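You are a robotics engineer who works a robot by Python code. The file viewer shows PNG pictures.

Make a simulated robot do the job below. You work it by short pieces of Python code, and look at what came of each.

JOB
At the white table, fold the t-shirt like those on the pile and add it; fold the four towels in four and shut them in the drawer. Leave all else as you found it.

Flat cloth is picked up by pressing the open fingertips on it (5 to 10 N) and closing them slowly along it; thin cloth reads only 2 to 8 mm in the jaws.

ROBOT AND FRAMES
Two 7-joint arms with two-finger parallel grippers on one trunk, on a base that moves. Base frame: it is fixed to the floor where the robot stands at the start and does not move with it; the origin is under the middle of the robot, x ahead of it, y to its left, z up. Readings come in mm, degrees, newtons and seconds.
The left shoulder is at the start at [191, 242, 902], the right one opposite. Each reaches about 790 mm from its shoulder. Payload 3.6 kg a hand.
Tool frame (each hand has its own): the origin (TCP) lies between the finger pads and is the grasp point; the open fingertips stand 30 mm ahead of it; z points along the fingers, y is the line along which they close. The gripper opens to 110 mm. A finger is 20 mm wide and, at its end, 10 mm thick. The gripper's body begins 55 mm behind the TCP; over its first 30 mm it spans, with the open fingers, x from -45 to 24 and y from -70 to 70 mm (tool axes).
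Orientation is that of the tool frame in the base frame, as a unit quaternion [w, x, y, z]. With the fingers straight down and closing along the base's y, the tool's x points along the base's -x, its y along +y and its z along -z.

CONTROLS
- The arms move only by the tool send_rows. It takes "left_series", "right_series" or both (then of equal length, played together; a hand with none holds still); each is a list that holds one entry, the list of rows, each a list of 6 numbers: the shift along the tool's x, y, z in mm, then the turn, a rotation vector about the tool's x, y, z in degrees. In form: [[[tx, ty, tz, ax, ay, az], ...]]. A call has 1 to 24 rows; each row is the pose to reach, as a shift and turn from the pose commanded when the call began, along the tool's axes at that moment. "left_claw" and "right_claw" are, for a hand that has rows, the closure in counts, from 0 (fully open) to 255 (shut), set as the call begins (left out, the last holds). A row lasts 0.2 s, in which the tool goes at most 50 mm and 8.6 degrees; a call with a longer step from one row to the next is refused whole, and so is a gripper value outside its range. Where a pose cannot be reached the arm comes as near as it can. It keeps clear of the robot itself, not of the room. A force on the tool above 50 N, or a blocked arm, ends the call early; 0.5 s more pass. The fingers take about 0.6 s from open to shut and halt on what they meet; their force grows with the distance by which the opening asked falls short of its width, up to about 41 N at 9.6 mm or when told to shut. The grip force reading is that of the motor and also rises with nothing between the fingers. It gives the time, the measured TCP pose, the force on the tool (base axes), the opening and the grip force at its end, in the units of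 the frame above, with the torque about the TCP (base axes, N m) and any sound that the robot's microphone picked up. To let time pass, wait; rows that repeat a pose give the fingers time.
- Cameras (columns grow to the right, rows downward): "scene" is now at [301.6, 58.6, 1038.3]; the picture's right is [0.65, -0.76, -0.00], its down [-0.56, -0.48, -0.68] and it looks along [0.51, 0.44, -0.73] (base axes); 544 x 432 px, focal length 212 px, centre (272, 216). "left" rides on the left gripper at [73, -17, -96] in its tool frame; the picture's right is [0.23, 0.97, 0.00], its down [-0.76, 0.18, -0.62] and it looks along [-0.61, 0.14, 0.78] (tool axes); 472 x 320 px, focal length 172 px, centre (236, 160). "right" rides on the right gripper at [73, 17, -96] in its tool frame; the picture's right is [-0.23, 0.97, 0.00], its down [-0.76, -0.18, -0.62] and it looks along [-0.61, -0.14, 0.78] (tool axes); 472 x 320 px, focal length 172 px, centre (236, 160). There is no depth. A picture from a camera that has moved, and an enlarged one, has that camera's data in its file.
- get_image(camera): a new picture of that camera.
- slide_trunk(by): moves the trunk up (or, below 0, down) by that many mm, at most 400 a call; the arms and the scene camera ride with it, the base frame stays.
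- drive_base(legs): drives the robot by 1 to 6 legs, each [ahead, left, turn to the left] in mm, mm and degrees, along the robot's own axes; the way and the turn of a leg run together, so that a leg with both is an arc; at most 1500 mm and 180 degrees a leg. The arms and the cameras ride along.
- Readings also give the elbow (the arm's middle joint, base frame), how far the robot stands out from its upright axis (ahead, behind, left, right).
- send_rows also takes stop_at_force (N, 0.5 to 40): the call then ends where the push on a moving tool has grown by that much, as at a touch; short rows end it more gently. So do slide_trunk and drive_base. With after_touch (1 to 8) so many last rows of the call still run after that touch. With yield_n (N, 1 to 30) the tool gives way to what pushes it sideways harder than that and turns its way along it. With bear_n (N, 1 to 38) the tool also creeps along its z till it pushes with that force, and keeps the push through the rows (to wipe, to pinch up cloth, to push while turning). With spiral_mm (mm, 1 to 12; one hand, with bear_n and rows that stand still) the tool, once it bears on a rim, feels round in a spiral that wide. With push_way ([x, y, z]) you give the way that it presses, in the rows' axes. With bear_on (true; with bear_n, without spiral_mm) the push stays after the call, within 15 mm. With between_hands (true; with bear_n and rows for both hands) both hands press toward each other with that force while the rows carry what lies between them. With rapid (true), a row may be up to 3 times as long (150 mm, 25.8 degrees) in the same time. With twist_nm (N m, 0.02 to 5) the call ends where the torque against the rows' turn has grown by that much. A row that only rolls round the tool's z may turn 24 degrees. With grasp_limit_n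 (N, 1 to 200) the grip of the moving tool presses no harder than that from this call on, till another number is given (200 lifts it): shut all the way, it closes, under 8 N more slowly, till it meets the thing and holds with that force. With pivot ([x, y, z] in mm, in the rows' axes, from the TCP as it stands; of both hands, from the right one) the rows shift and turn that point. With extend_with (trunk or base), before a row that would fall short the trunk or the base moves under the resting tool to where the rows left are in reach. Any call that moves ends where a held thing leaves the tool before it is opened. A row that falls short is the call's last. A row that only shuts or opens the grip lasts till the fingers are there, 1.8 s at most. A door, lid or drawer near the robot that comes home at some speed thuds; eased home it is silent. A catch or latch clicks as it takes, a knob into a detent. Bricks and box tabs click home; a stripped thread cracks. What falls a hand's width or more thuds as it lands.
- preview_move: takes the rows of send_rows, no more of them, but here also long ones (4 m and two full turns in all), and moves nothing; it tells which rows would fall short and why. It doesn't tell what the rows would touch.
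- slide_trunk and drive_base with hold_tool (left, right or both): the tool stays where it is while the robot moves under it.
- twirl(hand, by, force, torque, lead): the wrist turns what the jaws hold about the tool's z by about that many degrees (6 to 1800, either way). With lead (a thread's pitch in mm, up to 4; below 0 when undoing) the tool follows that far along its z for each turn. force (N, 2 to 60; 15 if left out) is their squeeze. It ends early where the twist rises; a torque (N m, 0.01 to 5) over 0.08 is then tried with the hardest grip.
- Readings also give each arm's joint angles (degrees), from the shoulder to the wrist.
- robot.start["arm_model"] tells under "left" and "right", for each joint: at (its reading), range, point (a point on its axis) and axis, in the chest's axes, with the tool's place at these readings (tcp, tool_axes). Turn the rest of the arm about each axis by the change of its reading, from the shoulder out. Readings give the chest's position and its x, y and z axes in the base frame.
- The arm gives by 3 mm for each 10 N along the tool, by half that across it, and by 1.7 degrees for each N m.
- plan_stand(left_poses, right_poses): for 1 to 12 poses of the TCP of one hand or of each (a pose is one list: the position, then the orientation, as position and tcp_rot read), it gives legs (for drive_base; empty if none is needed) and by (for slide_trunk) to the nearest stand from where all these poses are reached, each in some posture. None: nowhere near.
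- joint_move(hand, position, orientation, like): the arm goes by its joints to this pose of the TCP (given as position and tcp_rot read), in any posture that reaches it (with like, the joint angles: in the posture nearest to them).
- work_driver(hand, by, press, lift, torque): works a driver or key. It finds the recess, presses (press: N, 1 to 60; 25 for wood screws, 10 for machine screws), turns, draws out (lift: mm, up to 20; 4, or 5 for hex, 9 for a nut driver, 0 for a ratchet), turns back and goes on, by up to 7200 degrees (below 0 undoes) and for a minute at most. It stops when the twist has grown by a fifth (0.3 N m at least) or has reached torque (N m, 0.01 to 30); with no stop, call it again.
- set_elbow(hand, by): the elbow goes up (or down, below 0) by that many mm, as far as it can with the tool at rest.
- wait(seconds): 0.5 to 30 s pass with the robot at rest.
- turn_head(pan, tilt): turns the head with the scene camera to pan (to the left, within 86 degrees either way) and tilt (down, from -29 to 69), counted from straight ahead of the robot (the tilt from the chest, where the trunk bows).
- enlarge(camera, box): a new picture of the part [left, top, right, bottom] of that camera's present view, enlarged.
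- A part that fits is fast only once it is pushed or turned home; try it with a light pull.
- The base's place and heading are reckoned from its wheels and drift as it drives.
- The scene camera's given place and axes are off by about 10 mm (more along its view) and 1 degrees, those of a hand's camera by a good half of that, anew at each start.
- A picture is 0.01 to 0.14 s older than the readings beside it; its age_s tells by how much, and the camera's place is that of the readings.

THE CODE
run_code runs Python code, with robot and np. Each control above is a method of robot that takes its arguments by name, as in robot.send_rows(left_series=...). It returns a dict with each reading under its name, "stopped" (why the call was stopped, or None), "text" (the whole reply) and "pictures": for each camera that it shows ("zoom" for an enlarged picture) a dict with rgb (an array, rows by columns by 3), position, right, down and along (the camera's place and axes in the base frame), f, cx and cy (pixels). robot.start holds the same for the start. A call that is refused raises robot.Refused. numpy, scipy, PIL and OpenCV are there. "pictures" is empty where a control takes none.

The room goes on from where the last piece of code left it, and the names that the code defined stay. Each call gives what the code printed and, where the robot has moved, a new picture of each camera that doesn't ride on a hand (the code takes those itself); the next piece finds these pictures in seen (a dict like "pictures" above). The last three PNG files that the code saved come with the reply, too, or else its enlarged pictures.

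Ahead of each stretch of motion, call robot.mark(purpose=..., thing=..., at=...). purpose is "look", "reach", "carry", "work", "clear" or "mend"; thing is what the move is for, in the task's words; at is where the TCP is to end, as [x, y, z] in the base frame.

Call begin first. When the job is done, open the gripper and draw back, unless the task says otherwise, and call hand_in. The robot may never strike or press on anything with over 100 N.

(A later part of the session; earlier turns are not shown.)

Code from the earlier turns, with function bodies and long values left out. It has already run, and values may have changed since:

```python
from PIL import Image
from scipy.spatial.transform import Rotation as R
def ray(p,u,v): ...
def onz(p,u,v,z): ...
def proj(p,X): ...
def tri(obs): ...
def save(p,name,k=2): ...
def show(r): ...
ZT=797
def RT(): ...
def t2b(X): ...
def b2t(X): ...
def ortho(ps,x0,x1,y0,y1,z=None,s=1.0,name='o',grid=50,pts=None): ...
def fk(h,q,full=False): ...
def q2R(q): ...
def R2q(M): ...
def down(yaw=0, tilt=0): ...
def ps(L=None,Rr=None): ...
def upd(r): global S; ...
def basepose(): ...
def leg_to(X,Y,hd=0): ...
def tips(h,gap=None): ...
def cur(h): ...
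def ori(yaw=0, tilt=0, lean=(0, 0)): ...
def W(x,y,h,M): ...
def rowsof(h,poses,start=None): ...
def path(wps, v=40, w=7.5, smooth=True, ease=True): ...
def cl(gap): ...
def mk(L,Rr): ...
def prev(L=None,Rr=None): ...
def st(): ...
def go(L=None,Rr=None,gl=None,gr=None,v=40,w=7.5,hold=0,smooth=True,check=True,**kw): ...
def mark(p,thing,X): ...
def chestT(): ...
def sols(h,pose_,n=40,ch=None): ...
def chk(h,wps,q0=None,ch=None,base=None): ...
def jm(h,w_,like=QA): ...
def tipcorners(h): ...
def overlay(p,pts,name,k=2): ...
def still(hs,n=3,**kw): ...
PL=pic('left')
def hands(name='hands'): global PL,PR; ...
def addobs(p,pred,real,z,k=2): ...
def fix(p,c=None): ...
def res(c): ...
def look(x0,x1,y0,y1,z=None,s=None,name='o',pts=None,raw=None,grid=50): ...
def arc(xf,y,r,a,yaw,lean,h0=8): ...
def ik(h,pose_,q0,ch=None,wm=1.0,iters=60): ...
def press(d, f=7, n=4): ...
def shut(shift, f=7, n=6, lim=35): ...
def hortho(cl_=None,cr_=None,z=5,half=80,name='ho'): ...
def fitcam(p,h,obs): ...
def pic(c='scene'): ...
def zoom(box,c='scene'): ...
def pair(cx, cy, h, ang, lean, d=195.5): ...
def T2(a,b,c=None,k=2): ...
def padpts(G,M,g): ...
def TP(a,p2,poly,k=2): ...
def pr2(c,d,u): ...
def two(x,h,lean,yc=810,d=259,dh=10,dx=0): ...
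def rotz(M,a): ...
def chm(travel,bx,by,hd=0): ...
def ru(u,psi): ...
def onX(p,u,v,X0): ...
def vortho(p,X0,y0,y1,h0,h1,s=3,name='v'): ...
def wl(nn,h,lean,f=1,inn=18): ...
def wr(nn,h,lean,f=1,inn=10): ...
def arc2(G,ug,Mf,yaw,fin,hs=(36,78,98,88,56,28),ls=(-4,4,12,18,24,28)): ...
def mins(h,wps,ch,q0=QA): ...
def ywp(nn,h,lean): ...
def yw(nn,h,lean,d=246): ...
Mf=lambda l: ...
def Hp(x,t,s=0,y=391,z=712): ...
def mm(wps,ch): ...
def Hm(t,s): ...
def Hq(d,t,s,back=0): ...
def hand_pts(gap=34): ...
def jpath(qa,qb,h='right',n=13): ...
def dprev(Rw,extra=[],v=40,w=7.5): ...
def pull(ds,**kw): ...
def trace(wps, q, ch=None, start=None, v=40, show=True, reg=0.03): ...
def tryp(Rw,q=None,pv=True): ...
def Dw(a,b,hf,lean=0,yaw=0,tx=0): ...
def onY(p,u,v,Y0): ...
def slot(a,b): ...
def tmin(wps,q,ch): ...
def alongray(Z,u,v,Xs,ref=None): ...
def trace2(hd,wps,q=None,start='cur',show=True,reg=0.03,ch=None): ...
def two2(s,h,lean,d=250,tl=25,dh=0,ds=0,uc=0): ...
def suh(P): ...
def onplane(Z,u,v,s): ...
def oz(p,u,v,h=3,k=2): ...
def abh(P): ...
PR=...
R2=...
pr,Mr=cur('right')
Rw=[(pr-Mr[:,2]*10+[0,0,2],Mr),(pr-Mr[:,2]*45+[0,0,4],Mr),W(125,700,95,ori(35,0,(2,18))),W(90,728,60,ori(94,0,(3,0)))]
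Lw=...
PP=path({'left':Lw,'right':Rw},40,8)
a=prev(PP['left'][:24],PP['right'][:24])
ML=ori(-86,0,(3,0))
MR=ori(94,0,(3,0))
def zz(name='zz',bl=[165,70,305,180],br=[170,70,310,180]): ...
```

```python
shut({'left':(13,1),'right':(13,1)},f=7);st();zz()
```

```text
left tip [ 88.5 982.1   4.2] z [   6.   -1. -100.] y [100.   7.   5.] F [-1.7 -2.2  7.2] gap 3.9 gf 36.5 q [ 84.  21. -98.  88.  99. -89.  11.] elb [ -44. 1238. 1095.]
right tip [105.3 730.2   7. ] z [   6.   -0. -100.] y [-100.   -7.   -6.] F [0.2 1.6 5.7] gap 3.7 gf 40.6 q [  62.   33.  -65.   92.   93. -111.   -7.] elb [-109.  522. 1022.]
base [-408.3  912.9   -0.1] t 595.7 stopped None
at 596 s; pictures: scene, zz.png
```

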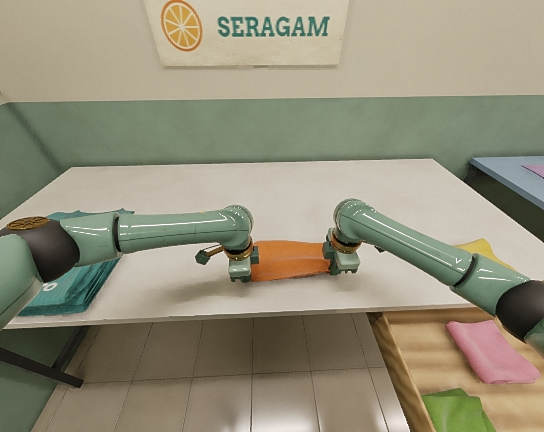

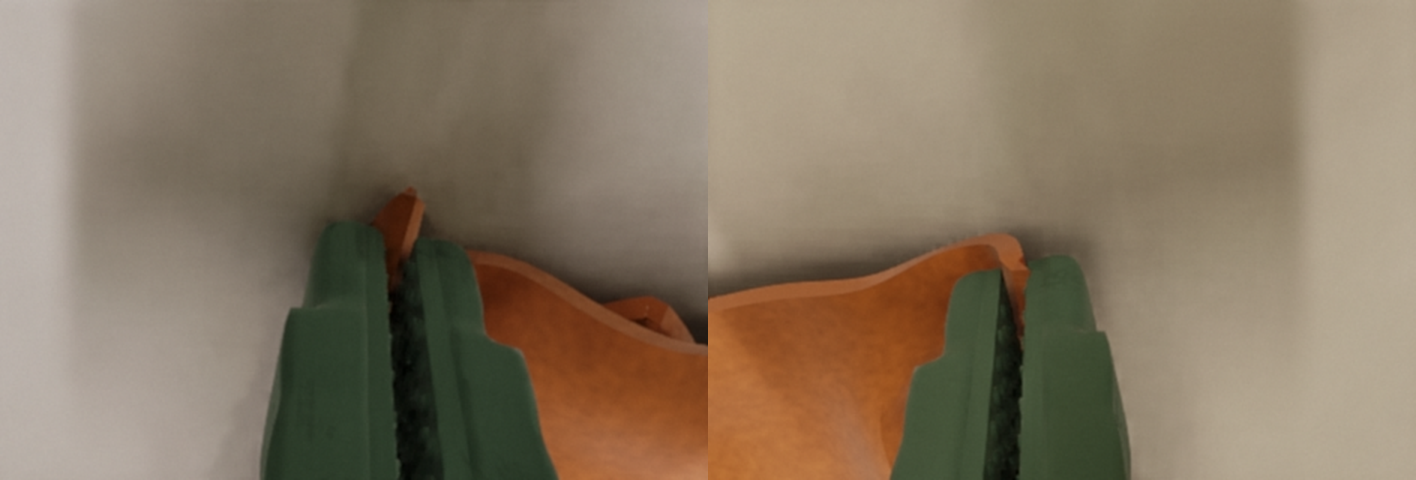

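```python
YW=92.3;OC=np.array([-15.,856]);U=np.array([np.cos(np.radians(YW)),np.sin(np.radians(YW)),0]);WW=np.array([U[1],-U[0],0])
def two3(s,h,lean,d=251,dh=0,ds=0,uc=0):
    Rl=R.from_rotvec(-U*np.radians(lean)).as_matrix();c=np.array([*OC,ZT+h])+WW*s+U*uc
    return (c+U*d/2+WW*ds/2+[0,0,dh/2],Rl@ori(YW-180)),(c-U*d/2-WW*ds/2-[0,0,dh/2],Rl@ori(YW))
seq=[(112,40,3),(115,160,2),(85,275,1),(45,305,1)]
P=[two3(*x) for x in seq];Lw=[p[0] for p in P];Rw=[p[1] for p in P]
PP=path({'left':Lw,'right':Rw},30,7);a=prev(PP['left'][:24],PP['right'][:24])
if 'every row' in a['text']:
    mark('mend','orange towel',Rw[-1][0]-[0,0,ZT])
    go(Lw,Rw,v=30);st()
    Z=zoom([190,170,400,330]);save(Z,'z',2);hands()
```

```text
every row is in reach
left tip [ 27.  982.  302.2] z [   2.    1. -100.] y [100.   4.   2.] F [-0.  -1.7  0. ] gap 3.9 gf 36.2 q [ 123.   25.  -93.  103.  149. -112.   27.] elb [ -64. 1256. 1298.]
right tip [ 36.3 732.  302.5] z [   1.    0. -100.] y [-100.   -4.   -1.] F [0.7 1.4 0.2] gap 3.7 gf 40.5 q [ 110.   41.  -78.  108.  154. -134.   26.] elb [ -91.  484. 1234.]
base [-408.3  912.9   -0.1] t 598.5 stopped None
at 599 s; pictures: scene, z.png, hands.png
```

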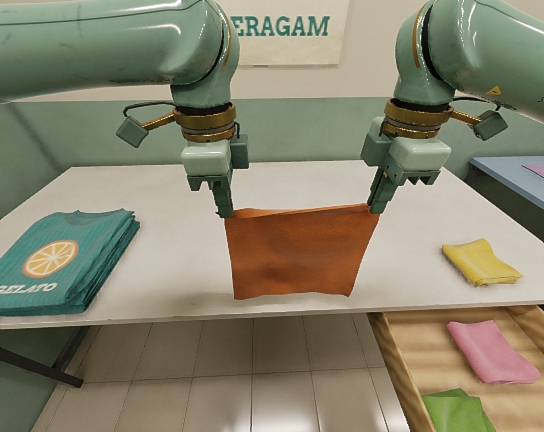

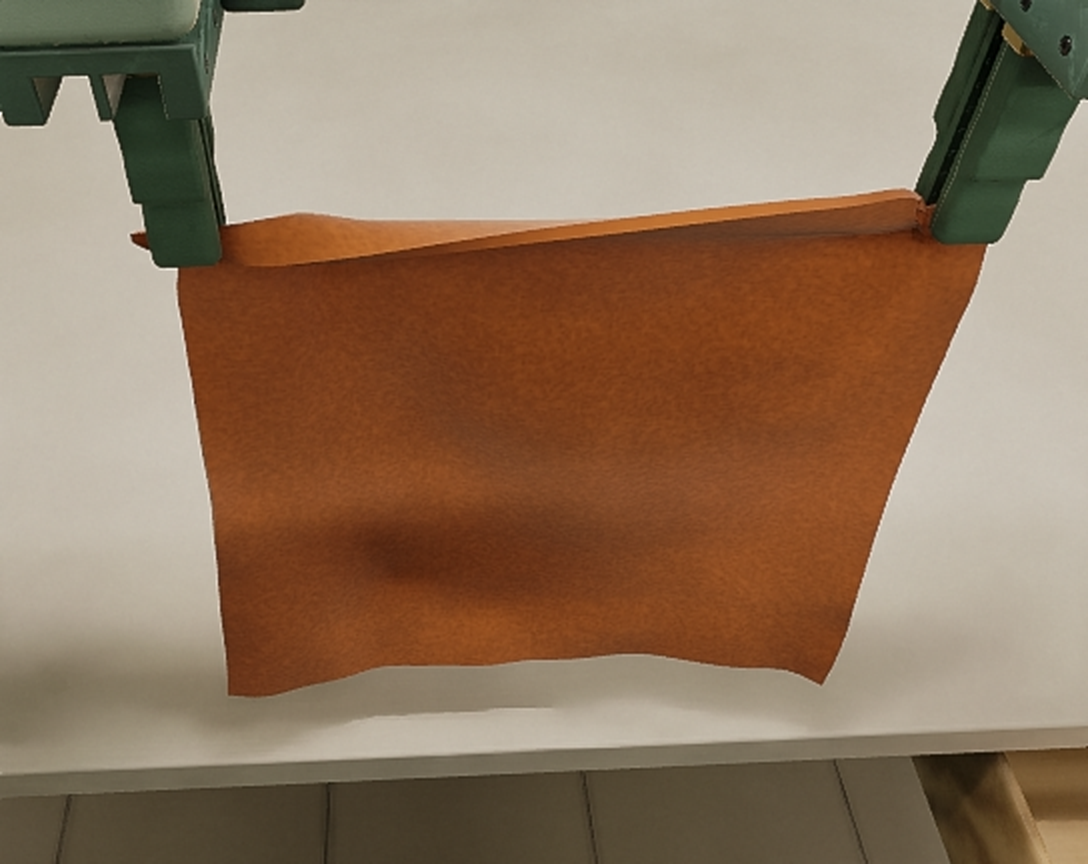

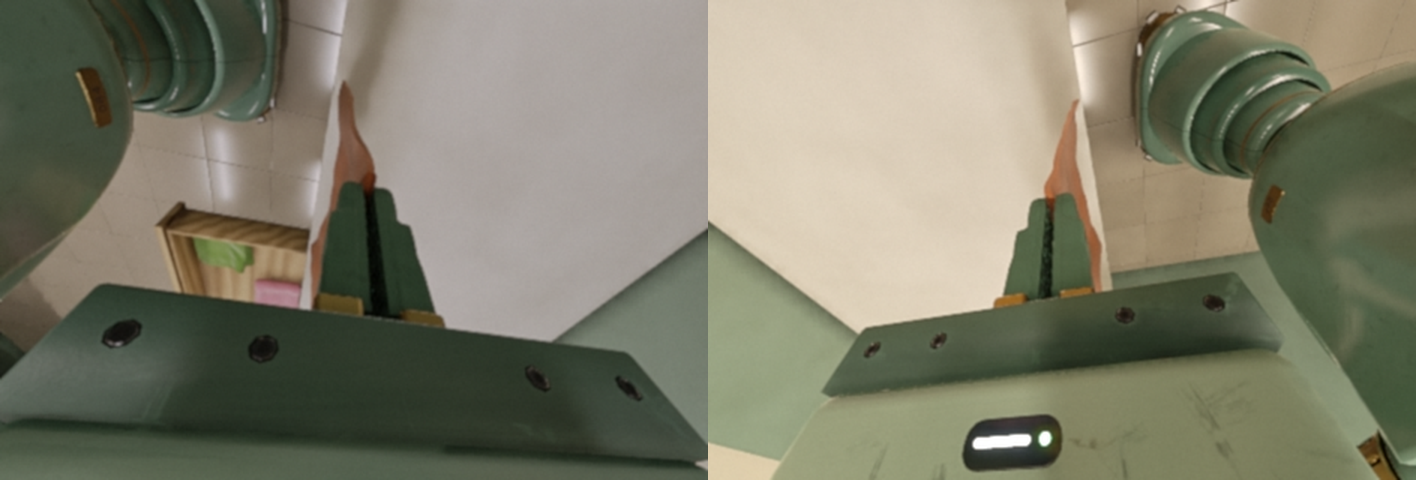

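```python
Za=zoom([205,185,285,235]);save(Za,'za',1.6)
Zb=zoom([320,180,400,230]);save(Zb,'zb',1.6)
print('bl',suh(T2((Z,229,695),(PL,344/1.5*2,80/1.5*2))[0]),'br',suh(T2((Z,823,685),(PR,(1076-708)/1.5*2,98/1.5*2))[0]))
zz()
```

```text
bl [ 30.3 142.4  29.6] br [  20.2 -137.2   38.3]
at 602 s; pictures: za.png, zb.png, zz.png
```

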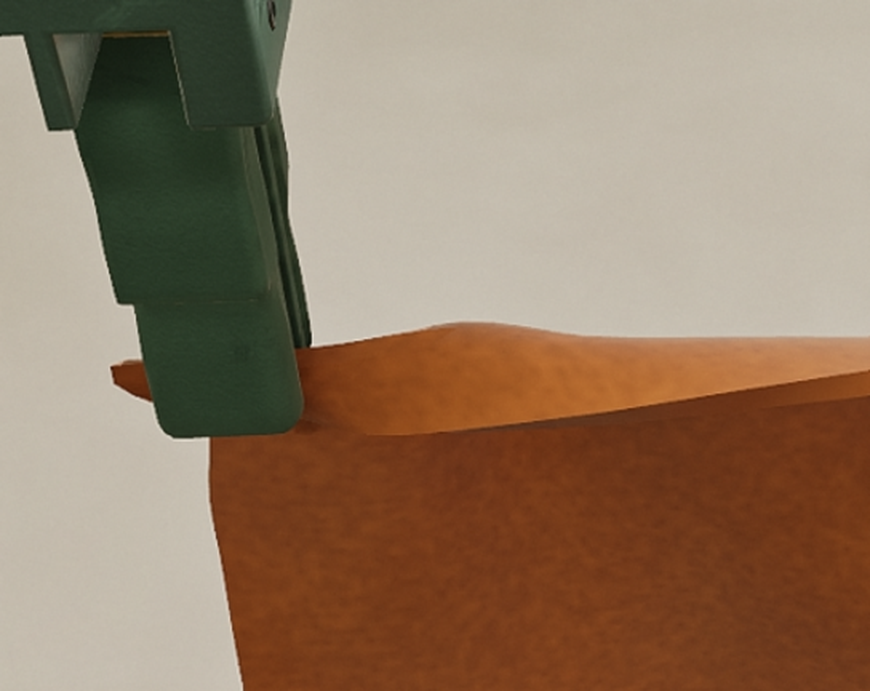

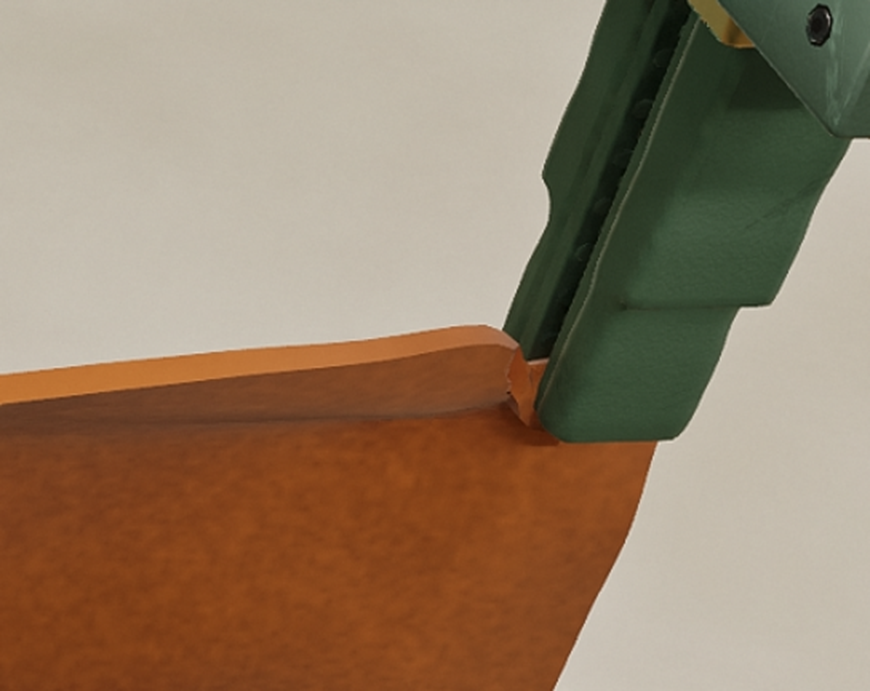

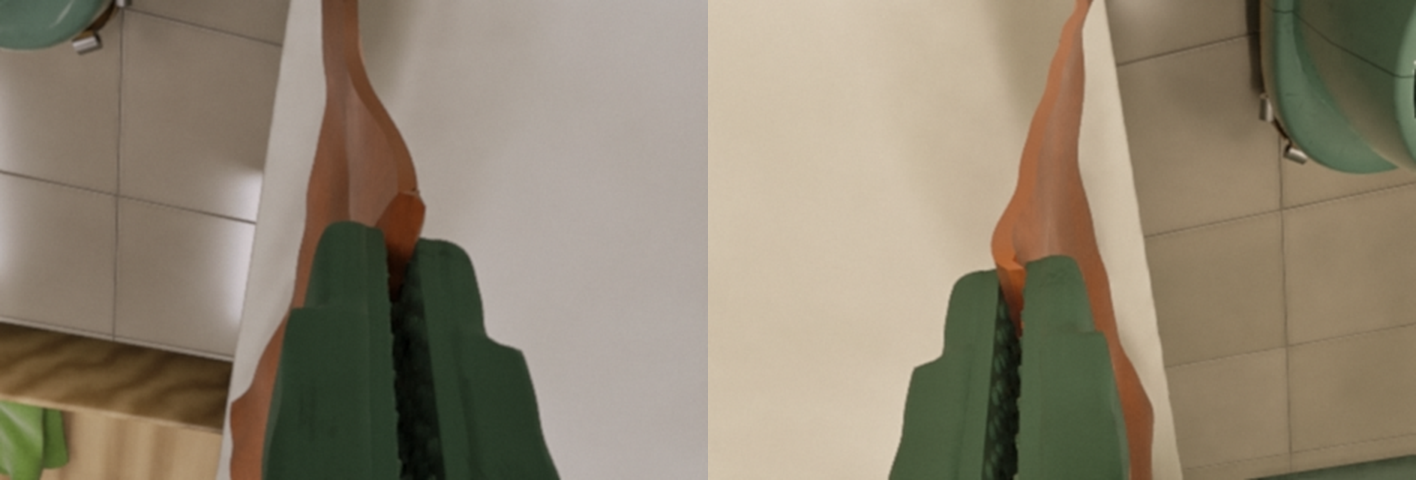

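```python
seq=[(50,280,2),(62,264,4),(96,242,9),(138,204,15),(188,143,22)]
P=[two3(*x,d=248) for x in seq];Lw=[p[0] for p in P];Rw=[p[1] for p in P]
PP=path({'left':Lw,'right':Rw},26,6);a=prev(PP['left'][:24],PP['right'][:24])
if 'every row' in a['text']:
    mark('work','orange towel',Rw[-1][0]-[0,0,ZT])
    go(Lw,Rw,v=26,w=6);st()
    Z=zoom([200,170,400,320]);save(Z,'z',2);hands()
```

```text
every row is in reach
left tip [166.8 988.2 142.3] z [ 37.   2. -93.] y [93.  3. 37.] F [-0.  -0.6  0.4] gap 3.7 gf 36.0 q [ 98.  23. -95.  94.  96. -95.  15.] elb [ -35. 1247. 1171.]
right tip [178.3 738.2 143.5] z [ 37.   1. -93.] y [-93.  -4. -37.] F [0.6 0.9 0.3] gap 3.7 gf 40.3 q [  73.   33.  -60.   98.   90. -115.   -2.] elb [ -83.  522. 1071.]
base [-408.3  912.9   -0.1] t 604.7 stopped None
at 605 s; pictures: scene, z.png, hands.png
```

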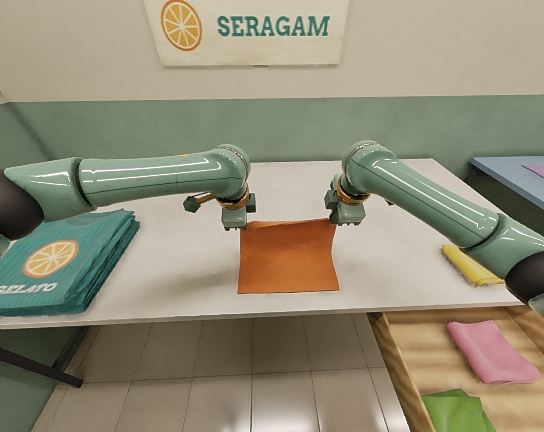

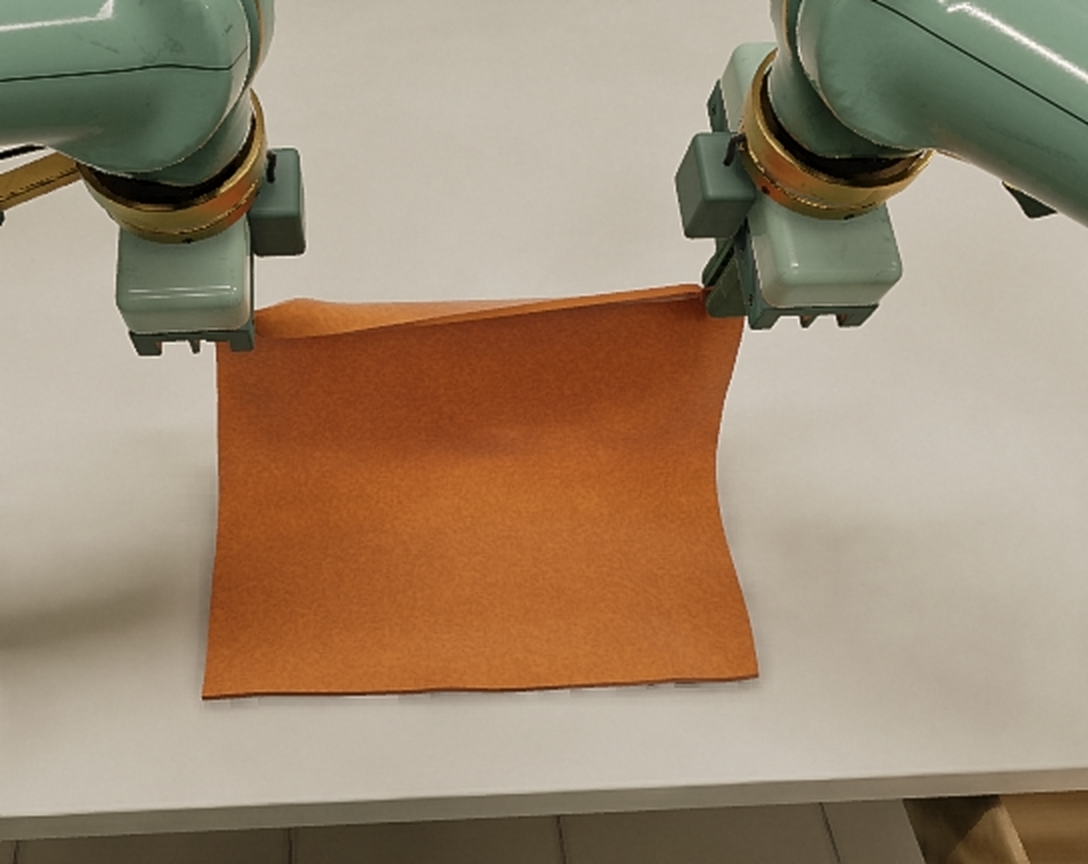

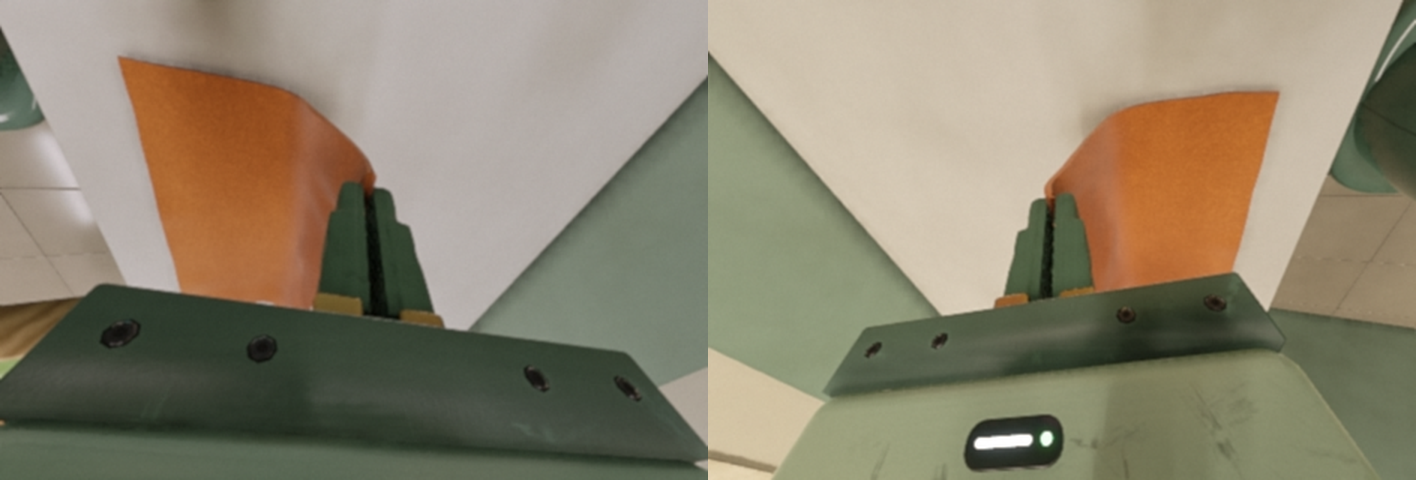

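```python
print('L',suh(oz(Z,203,697)),suh(oz(PL,118,57,k=1.5)))
print('R',suh(oz(Z,759,677)),suh(oz(PR,1279-708,92,k=1.5)))
print('edge',suh(oz(Z,200,808,0)),suh(oz(Z,760,781,0)))
print(suh(cur('left')[0]-[0,0,ZT]),suh(cur('right')[0]-[0,0,ZT]))
```

```text
L [ 62.8 139.5   3. ] [ 66.8 146.1   3. ]
R [  59.6 -136.4    3. ] [  61.6 -137.5    3. ]
edge [ 10.2 137.5   0. ] [   9.6 -123.     0. ]
[186.9 124.8 142.3] [ 188.5 -125.4  143.5]
at 605 s; pictures: none, as the robot has not moved
```

```python
seq=[(172,121,30),(128,83,39),(100,47,47),(85,28,52)]
P=[two3(s_,h_,l_,d=249,ds=2,uc=2) for s_,h_,l_ in seq];Lw=[p[0] for p in P];Rw=[p[1] for p in P]
trace2('left',Lw);trace2('right',Rw);PP=path({'left':Lw,'right':Rw},24,6);a=prev(PP['left'][:24],PP['right'][:24])
if 'every row' in a['text']:
    mark('work','orange towel',Rw[-1][0]-[0,0,ZT])
    go(Lw,Rw,v=24,w=6);st()
    Z=zoom([200,190,400,340]);save(Z,'z',2);hands()
```

```text
l [153. 989. 121.] m 41 e 0 [ 95.  25. -98. 103.  82. -94.  25.] elb [ -40. 1259. 1153.] wr [  43.  985. 1108.]
l [109. 988.  83.] m 29 e 0 [  88.   26. -103.  115.   65. -101.   42.] elb [ -47. 1263. 1118.] wr [ -29.  982. 1051.]
l [ 81. 986.  47.] m 26 e 0 [  80.   25. -108.  118.   51. -109.   53.] elb [ -57. 1256. 1076.] wr [-80. 980. 994.]
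l [ 66. 986.  28.] m 26 e 0 [  75.   23. -111.  118.   43. -114.   59.] elb [ -66. 1251. 1050.] wr [-107.  979.  960.]
r [161. 740. 121.] m 36 e 0 [  66.   37.  -61.  108.   76. -107.    0.] elb [-108.  502. 1046.] wr [  51.  736. 1109.]
r [117. 739.  83.] m 23 e 0 [  55.   43.  -64.  121.   55. -100.    6.] elb [-152.  477. 1016.] wr [ -22.  733. 1051.]
r [ 89. 738.  47.] m 19 e 0 [ 46.  46. -69. 125.  33. -92.  10.] elb [-187.  465.  995.] wr [-72. 731. 994.]
r [ 74. 737.  28.] m 19 e 0 [ 41.  47. -73. 125.  19. -88.  14.] elb [-206.  462.  985.] wr [-99. 730. 960.]
every row is in reach
left tip [ 66.4 985.2  27.5] z [ 79.   3. -61.] y [61.  2. 79.] F [ 0.5 -0.5  0.4] gap 3.7 gf 35.7 q [  78.   22. -114.  118.   45. -114.   62.] elb [ -59. 1246. 1059.]
right tip [ 74.6 738.   26.8] z [ 79.   3. -61.] y [-61.  -2. -79.] F [0.2 0.4 0.5] gap 3.5 gf 40.9 q [ 39.  46. -71. 125.  18. -88.  13.] elb [-210.  464.  980.]
base [-408.3  912.9   -0.1] t 607.6 stopped None
at 608 s; pictures: scene, z.png, hands.png
```

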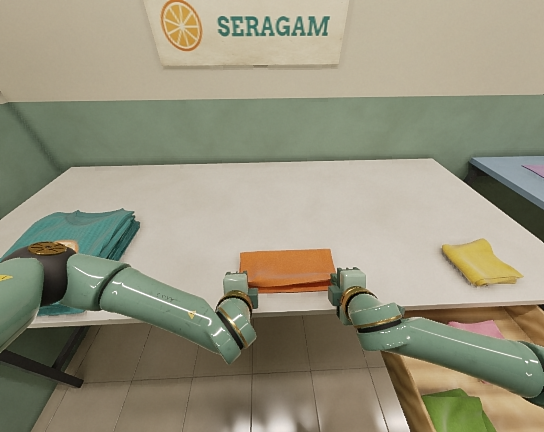

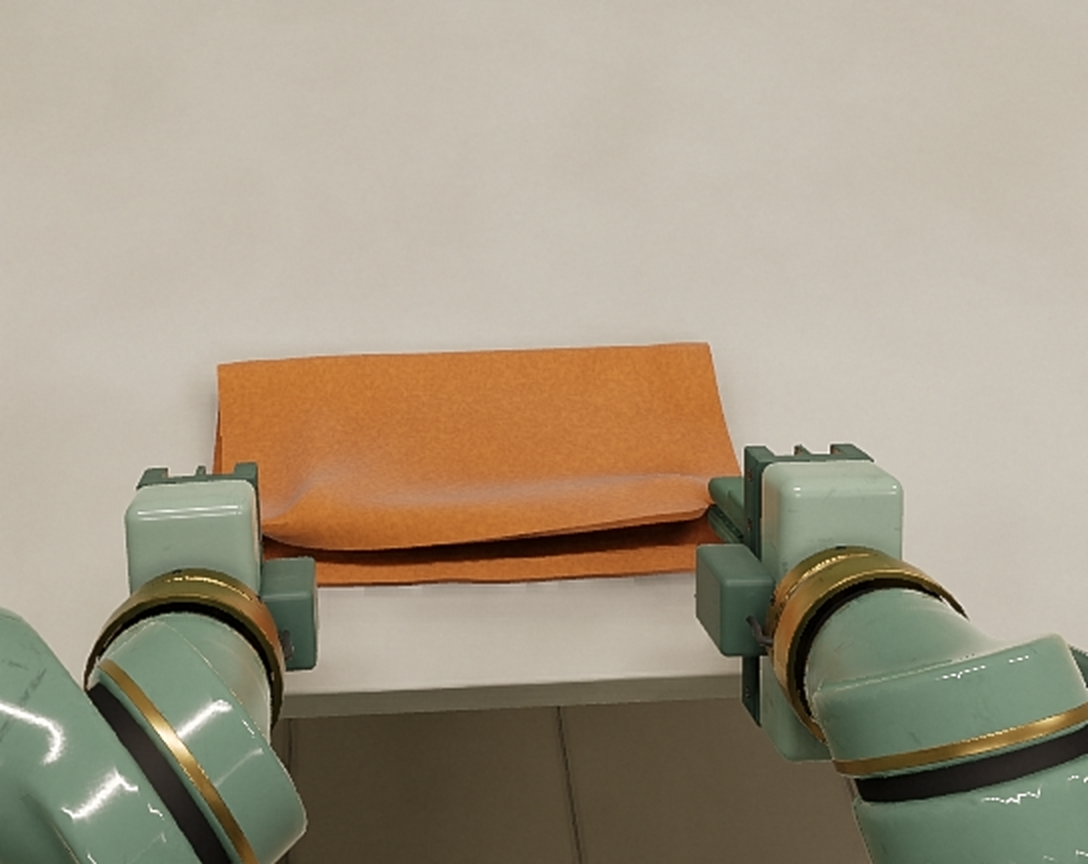

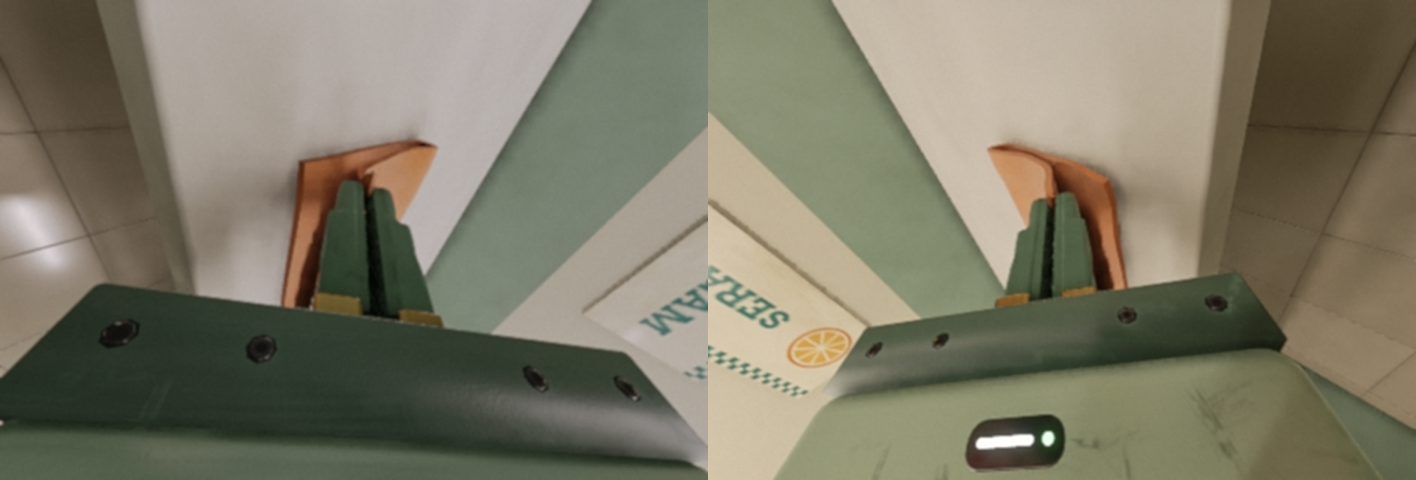

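```python
pl,Ml=cur('left');pr,Mr=cur('right')
Lw=[(pl-Ml[:,2]*8+[0,0,3],Ml),(pl-Ml[:,2]*36+[0,0,4],Ml),W(45,1090,130,ori(-88,0,(28,0))),W(50,1230,200,ori(-75,0,(5,0)))]
Rw=[(pr-Mr[:,2]*8+[0,0,3],Mr),(pr-Mr[:,2]*36+[0,0,4],Mr),W(70,830,115,ori(52,0,(26,0))),W(112,975,80,ori(2.3,0,(0,-4)))]
trace2('left',Lw);trace2('right',Rw)
PP=path({'left':Lw,'right':Rw},40,8);a=prev(PP['left'][:24],PP['right'][:24])
if 'every row' in a['text']:
    mark('clear','orange towel',Rw[1][0]-[0,0,ZT])
    still(['left','right'],3,left_claw=cl(22),right_claw=cl(22))
    go(Lw[:2],Rw[:2],v=22)
    Z0=zoom([200,190,400,340]);save(Z0,'z',2);st()
```

```text
l [ 60. 985.  35.] m 24 e 0 [  77.   23. -113.  120.   46. -116.   62.] elb [ -61. 1247. 1058.] wr [-113.  978.  968.]
l [ 38. 984.  54.] m 19 e 0 [  75.   23. -110.  125.   51. -125.   65.] elb [ -66. 1250. 1050.] wr [-135.  977.  986.]
l [  45. 1090.  130.] m 9 e 0 [  92.   50.  -95.  134.   82. -101.   31.] elb [-113. 1373. 1150.] wr [ -58. 1090. 1121.]
l [  50. 1230.  200.] m 11 e 0 [ 105.   66.  -90.  114.  126. -110.    9.] elb [-181. 1426. 1195.] wr [  31. 1230. 1216.]
r [ 68. 738.  35.] m 17 e 0 [ 39.  47. -70. 127.  20. -90.  13.] elb [-212.  462.  981.] wr [-105.  730.  966.]
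r [ 46. 737.  53.] m 11 e 0 [ 37.  48. -69. 133.  21. -95.  14.] elb [-220.  455.  983.] wr [-128.  729.  985.]
r [ 70. 830. 115.] m 11 e 0 [  48.   15.  -49.  119.   87. -153.   69.] elb [-128.  608.  954.] wr [ -26.  830. 1110.]
r [112. 975.  80.] m 12 e 0 [  76.  -11.  -67.   56.   99. -127.  102.] elb [ -56.  756. 1072.] wr [ 112.  990. 1096.]
every row is in reach
left tip [ 37.7 984.   53.8] z [ 79.   3. -62.] y [61.  3. 79.] F [0.2 0.  0.5] gap 21.6 gf 0.0 q [  76.   23. -110.  125.   51. -126.   66.] elb [ -64. 1250. 1052.]
right tip [ 45.7 736.6  53.4] z [ 79.   3. -61.] y [-61.  -2. -79.] F [0.7 0.2 0.7] gap 21.4 gf 0.1 q [ 37.  48. -69. 134.  21. -95.  14.] elb [-222.  456.  982.]
base [-408.3  912.9   -0.1] t 609.6 stopped None
at 610 s; pictures: scene, z.png
```

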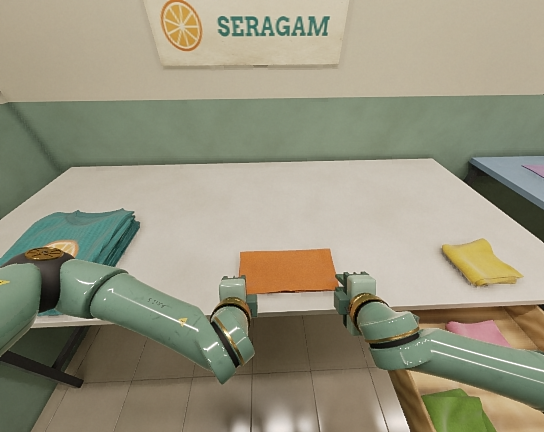

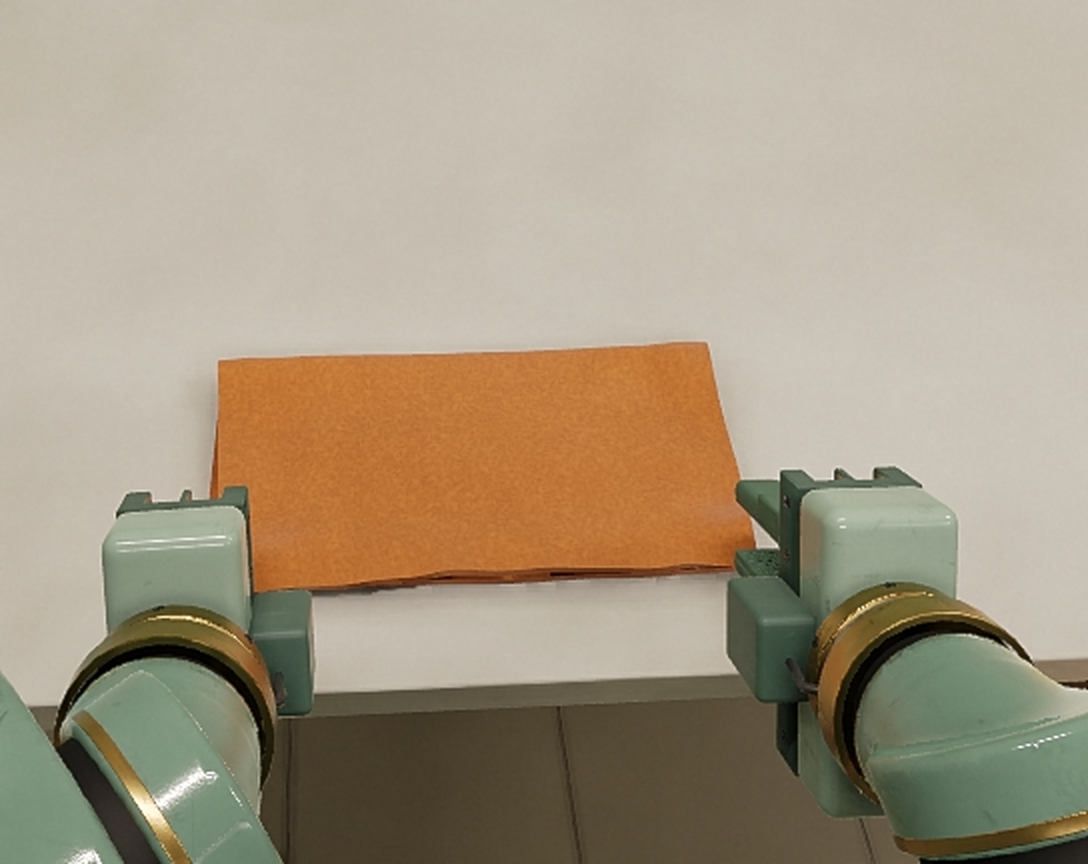

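```python
mark('reach','orange towel',Rw[-1][0]-[0,0,ZT])
go(Lw[2:],Rw[2:],gr=40,v=40,w=8);st()
look(-30,300,680,1080);hortho(None,(110,970),z=7,half=100)
```

```text
left tip [  48.8 1228.9  200.9] z [   9.   -0. -100.] y [96. 26.  9.] F [ 0.  -0.3  0.4] gap 21.6 gf 0.1 q [ 107.   66.  -93.  115.  126. -108.    9.] elb [-184. 1427. 1200.]
right tip [112.5 975.1  79.6] z [  -0.   -7. -100.] y [ -4. 100.  -7.] F [ 0.5 -0.   0.8] gap 40.5 gf 0.1 q [  73.  -13.  -61.   56.   95. -131.  102.] elb [ -62.  762. 1061.]
base [-408.3  912.9   -0.1] t 612.9 stopped None
at 613 s; pictures: scene, o.png, ho.png
```

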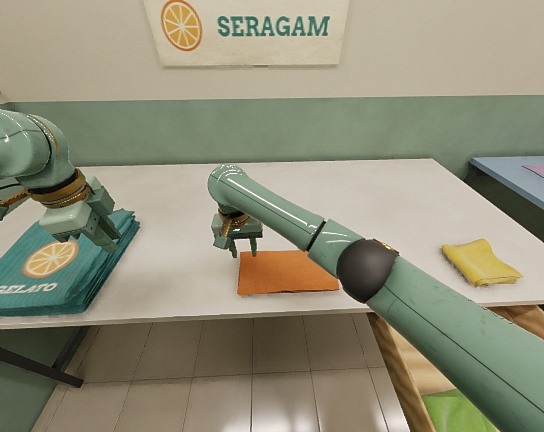

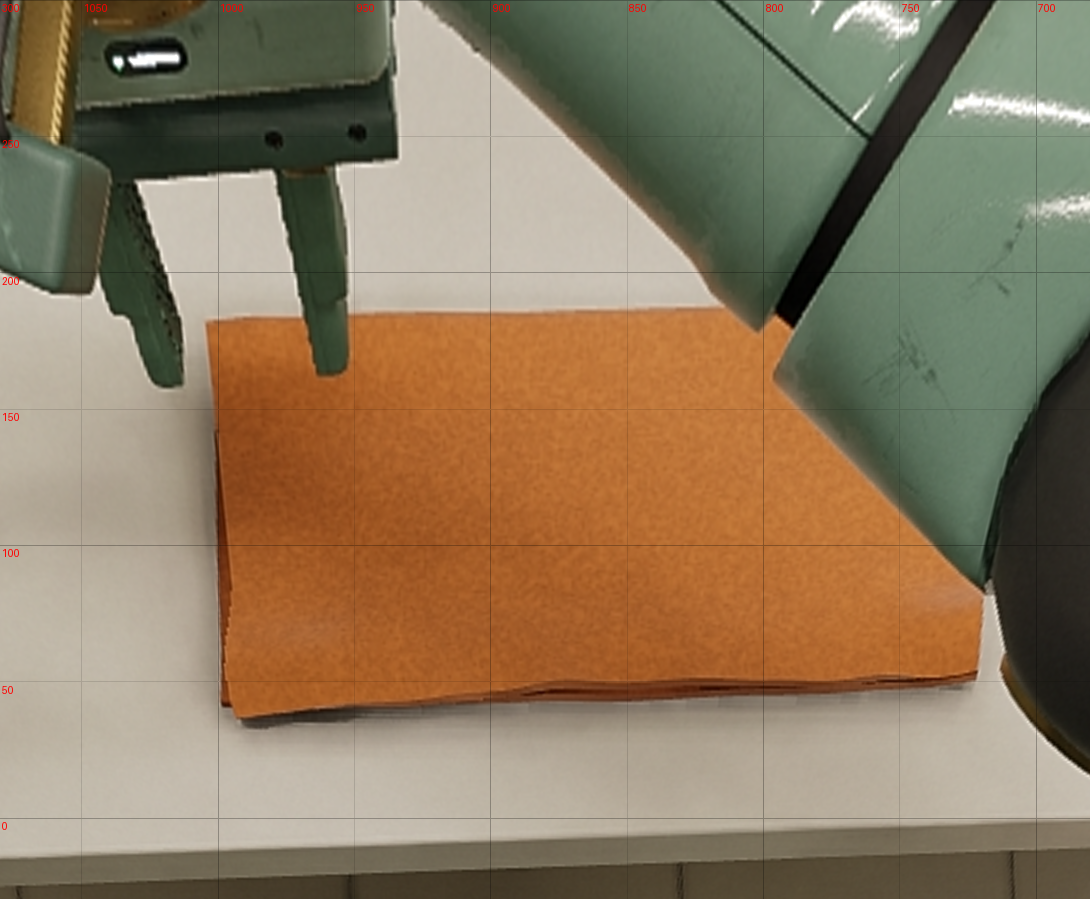

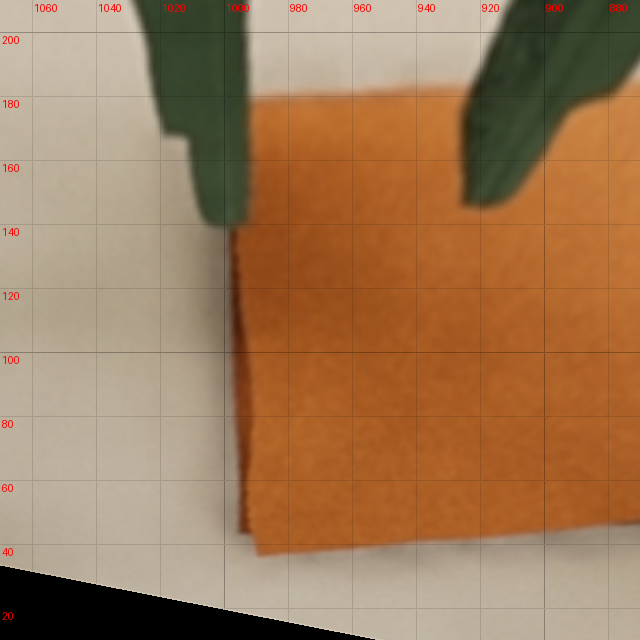

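```python
G=np.array([104,981.2,0]);MG=rotz(ori(0,0,(0,-7)),1.5)
mark('reach','orange towel',[G[0],G[1],3])
go(None,[W(G[0],G[1],30,MG),W(G[0],G[1],12,MG)],v=25)
press({'right':W(G[0],G[1],8,MG)},f=7);st()
ZR=zoom([170,60,310,170],'right');save(ZR,'zr',2)
```

```text
left tip [  49.  1229.3  200.5] z [   9.   -0. -100.] y [96. 26.  9.] F [-0.2 -0.4  0.2] gap 21.6 gf 0.0 q [ 107.   66.  -93.  115.  126. -108.    9.] elb [-184. 1427. 1200.]
right tip [104.4 980.6   3.9] z [  1. -12. -99.] y [ -2.  99. -12.] F [-0.4 -0.3  5.1] gap 40.7 gf 0.4 q [  68.  -17.  -66.   45.   81. -117.   93.] elb [ -80.  784. 1040.]
base [-408.3  912.9   -0.1] t 615.1 stopped None
at 615 s; pictures: scene, zr.png
```

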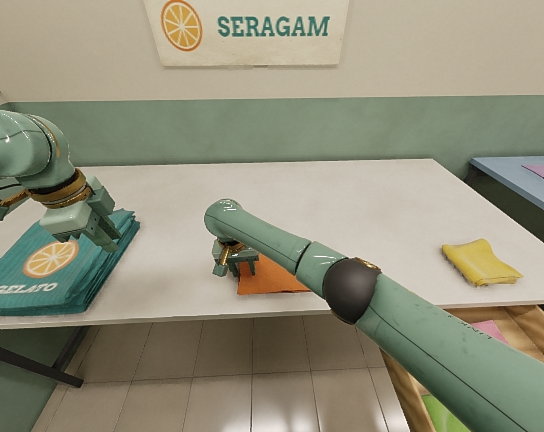

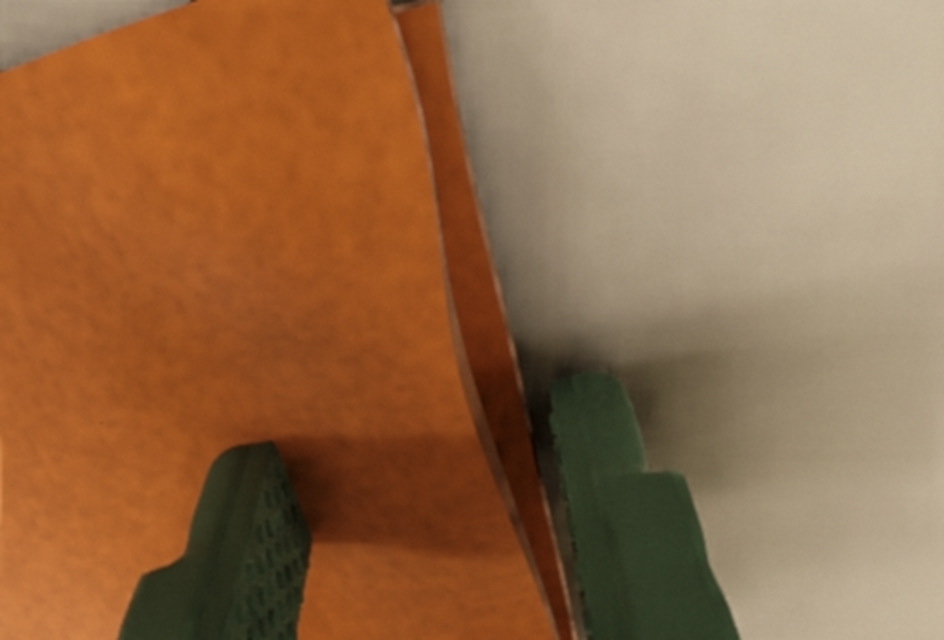

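```python
shut({'right':(0.5,-16)},f=7);st()
ZR=zoom([130,20,350,190],'right');save(ZR,'zr',2)
Z=zoom([200,230,350,320]);save(Z,'z',2)
```

```text
left tip [  49.2 1229.4  200.4] z [   9.   -0. -100.] y [96. 26.  9.] F [ 0.  -0.2  0.3] gap 21.6 gf 0.0 q [ 107.   66.  -93.  115.  126. -108.    9.] elb [-183. 1427. 1200.]
right tip [104.8 965.    5.1] z [  1. -12. -99.] y [ -2.  99. -12.] F [0.4 0.4 7.4] gap 12.9 gf 33.3 q [  67.  -13.  -65.   51.   83. -120.   95.] elb [ -78.  765. 1031.]
base [-408.3  912.9   -0.1] t 616.7 stopped None
at 617 s; pictures: scene, zr.png, z.png
```

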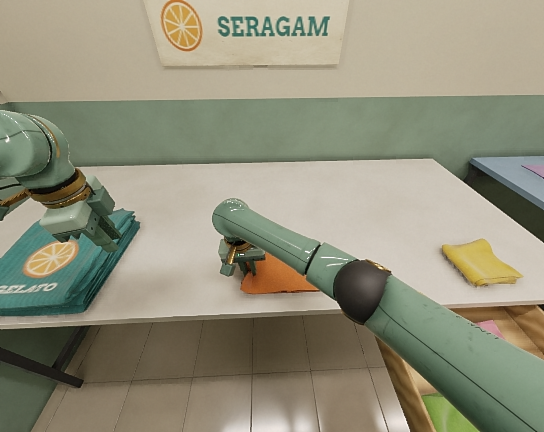

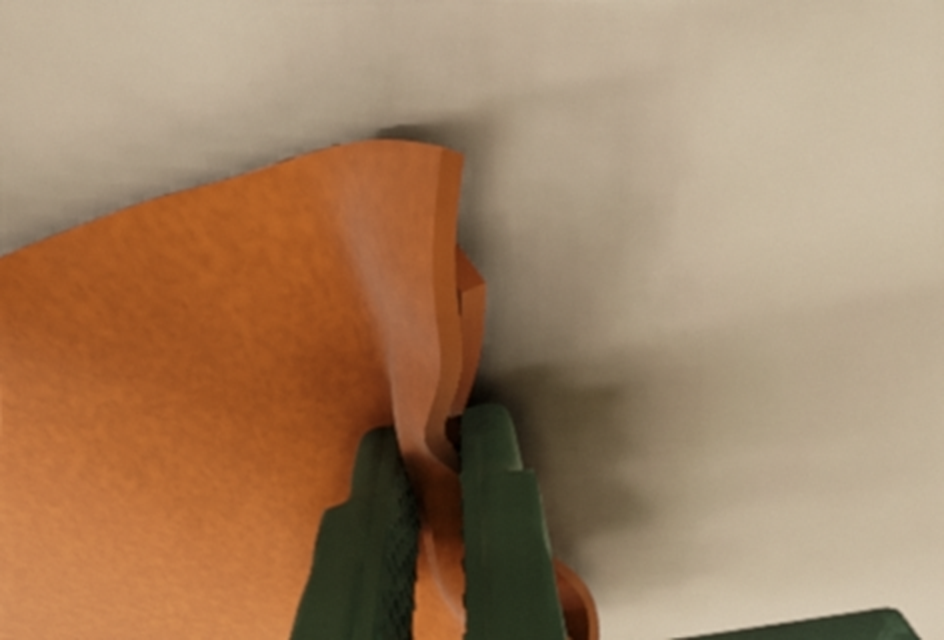

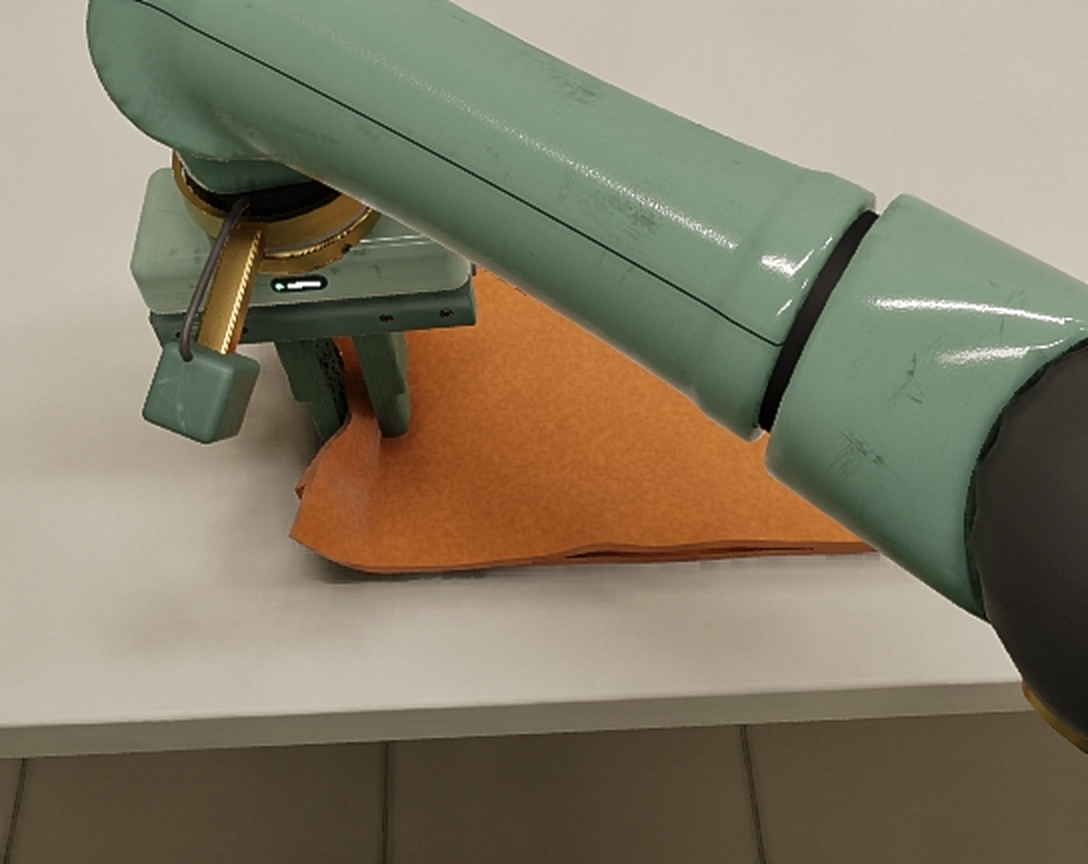

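```python
p0,M0=cur('right');ug=np.array([np.cos(np.radians(91.6)),np.sin(np.radians(91.6))])
Rw=arc2(p0[:2],ug,None,1.6,206,hs=(36,78,98,88,58,32),ls=(-4,4,13,21,28,34))
trace2('right',Rw);a=dprev(Rw,v=24,w=6)
if 'every row' in a['text']:
    mark('work','orange towel',Rw[-1][0]-[0,0,ZT])
    go(None,Rw,v=24,w=6);st()
    Z=look(-30,250,650,950,raw='raw');PR=pic('right');save(PR,'r',2)
```

```text
r [105. 948.  36.] m 13 e 0 [  68.   -7.  -64.   62.   91. -126.  100.] elb [ -67.  731. 1033.] wr [ 105.  963. 1052.]
r [106. 909.  78.] m 21 e 0 [  69.    6.  -61.   78.  102. -127.  103.] elb [ -59.  663. 1036.] wr [ 107.  893. 1094.]
r [108. 857.  98.] m 33 e 0 [  66.   17.  -55.   88.  107. -123.   97.] elb [ -73.  598. 1028.] wr [ 109.  808. 1109.]
r [109. 809.  88.] m 44 e 0 [  59.   26.  -46.   91.  107. -117.   85.] elb [-103.  553. 1008.] wr [ 111.  730. 1090.]
r [110. 773.  58.] m 50 e 0 [  51.   30.  -39.   89.  107. -110.   71.] elb [-133.  531.  986.] wr [ 113.  669. 1049.]
r [111. 759.  32.] m 53 e 0 [  46.   30.  -34.   85.  107. -106.   60.] elb [-152.  528.  971.] wr [ 114.  636. 1011.]
every row is in reach
left tip [  49.3 1229.2  200.6] z [   9.   -0. -100.] y [96. 26.  9.] F [ 0.2 -0.4  0.3] gap 21.6 gf 0.0 q [ 107.   66.  -93.  115.  126. -108.    9.] elb [-183. 1427. 1199.]
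right tip [110.4 757.6  28.7] z [ -2.  56. -83.] y [-1. 83. 56.] F [0.3 0.3 0.6] gap 12.7 gf 32.3 q [  42.   25.  -26.   85.  105. -114.   63.] elb [-157.  549.  953.]
base [-408.3  912.9   -0.1] t 619.9 stopped None
at 620 s; pictures: scene, o.png, raw.png, r.png
```

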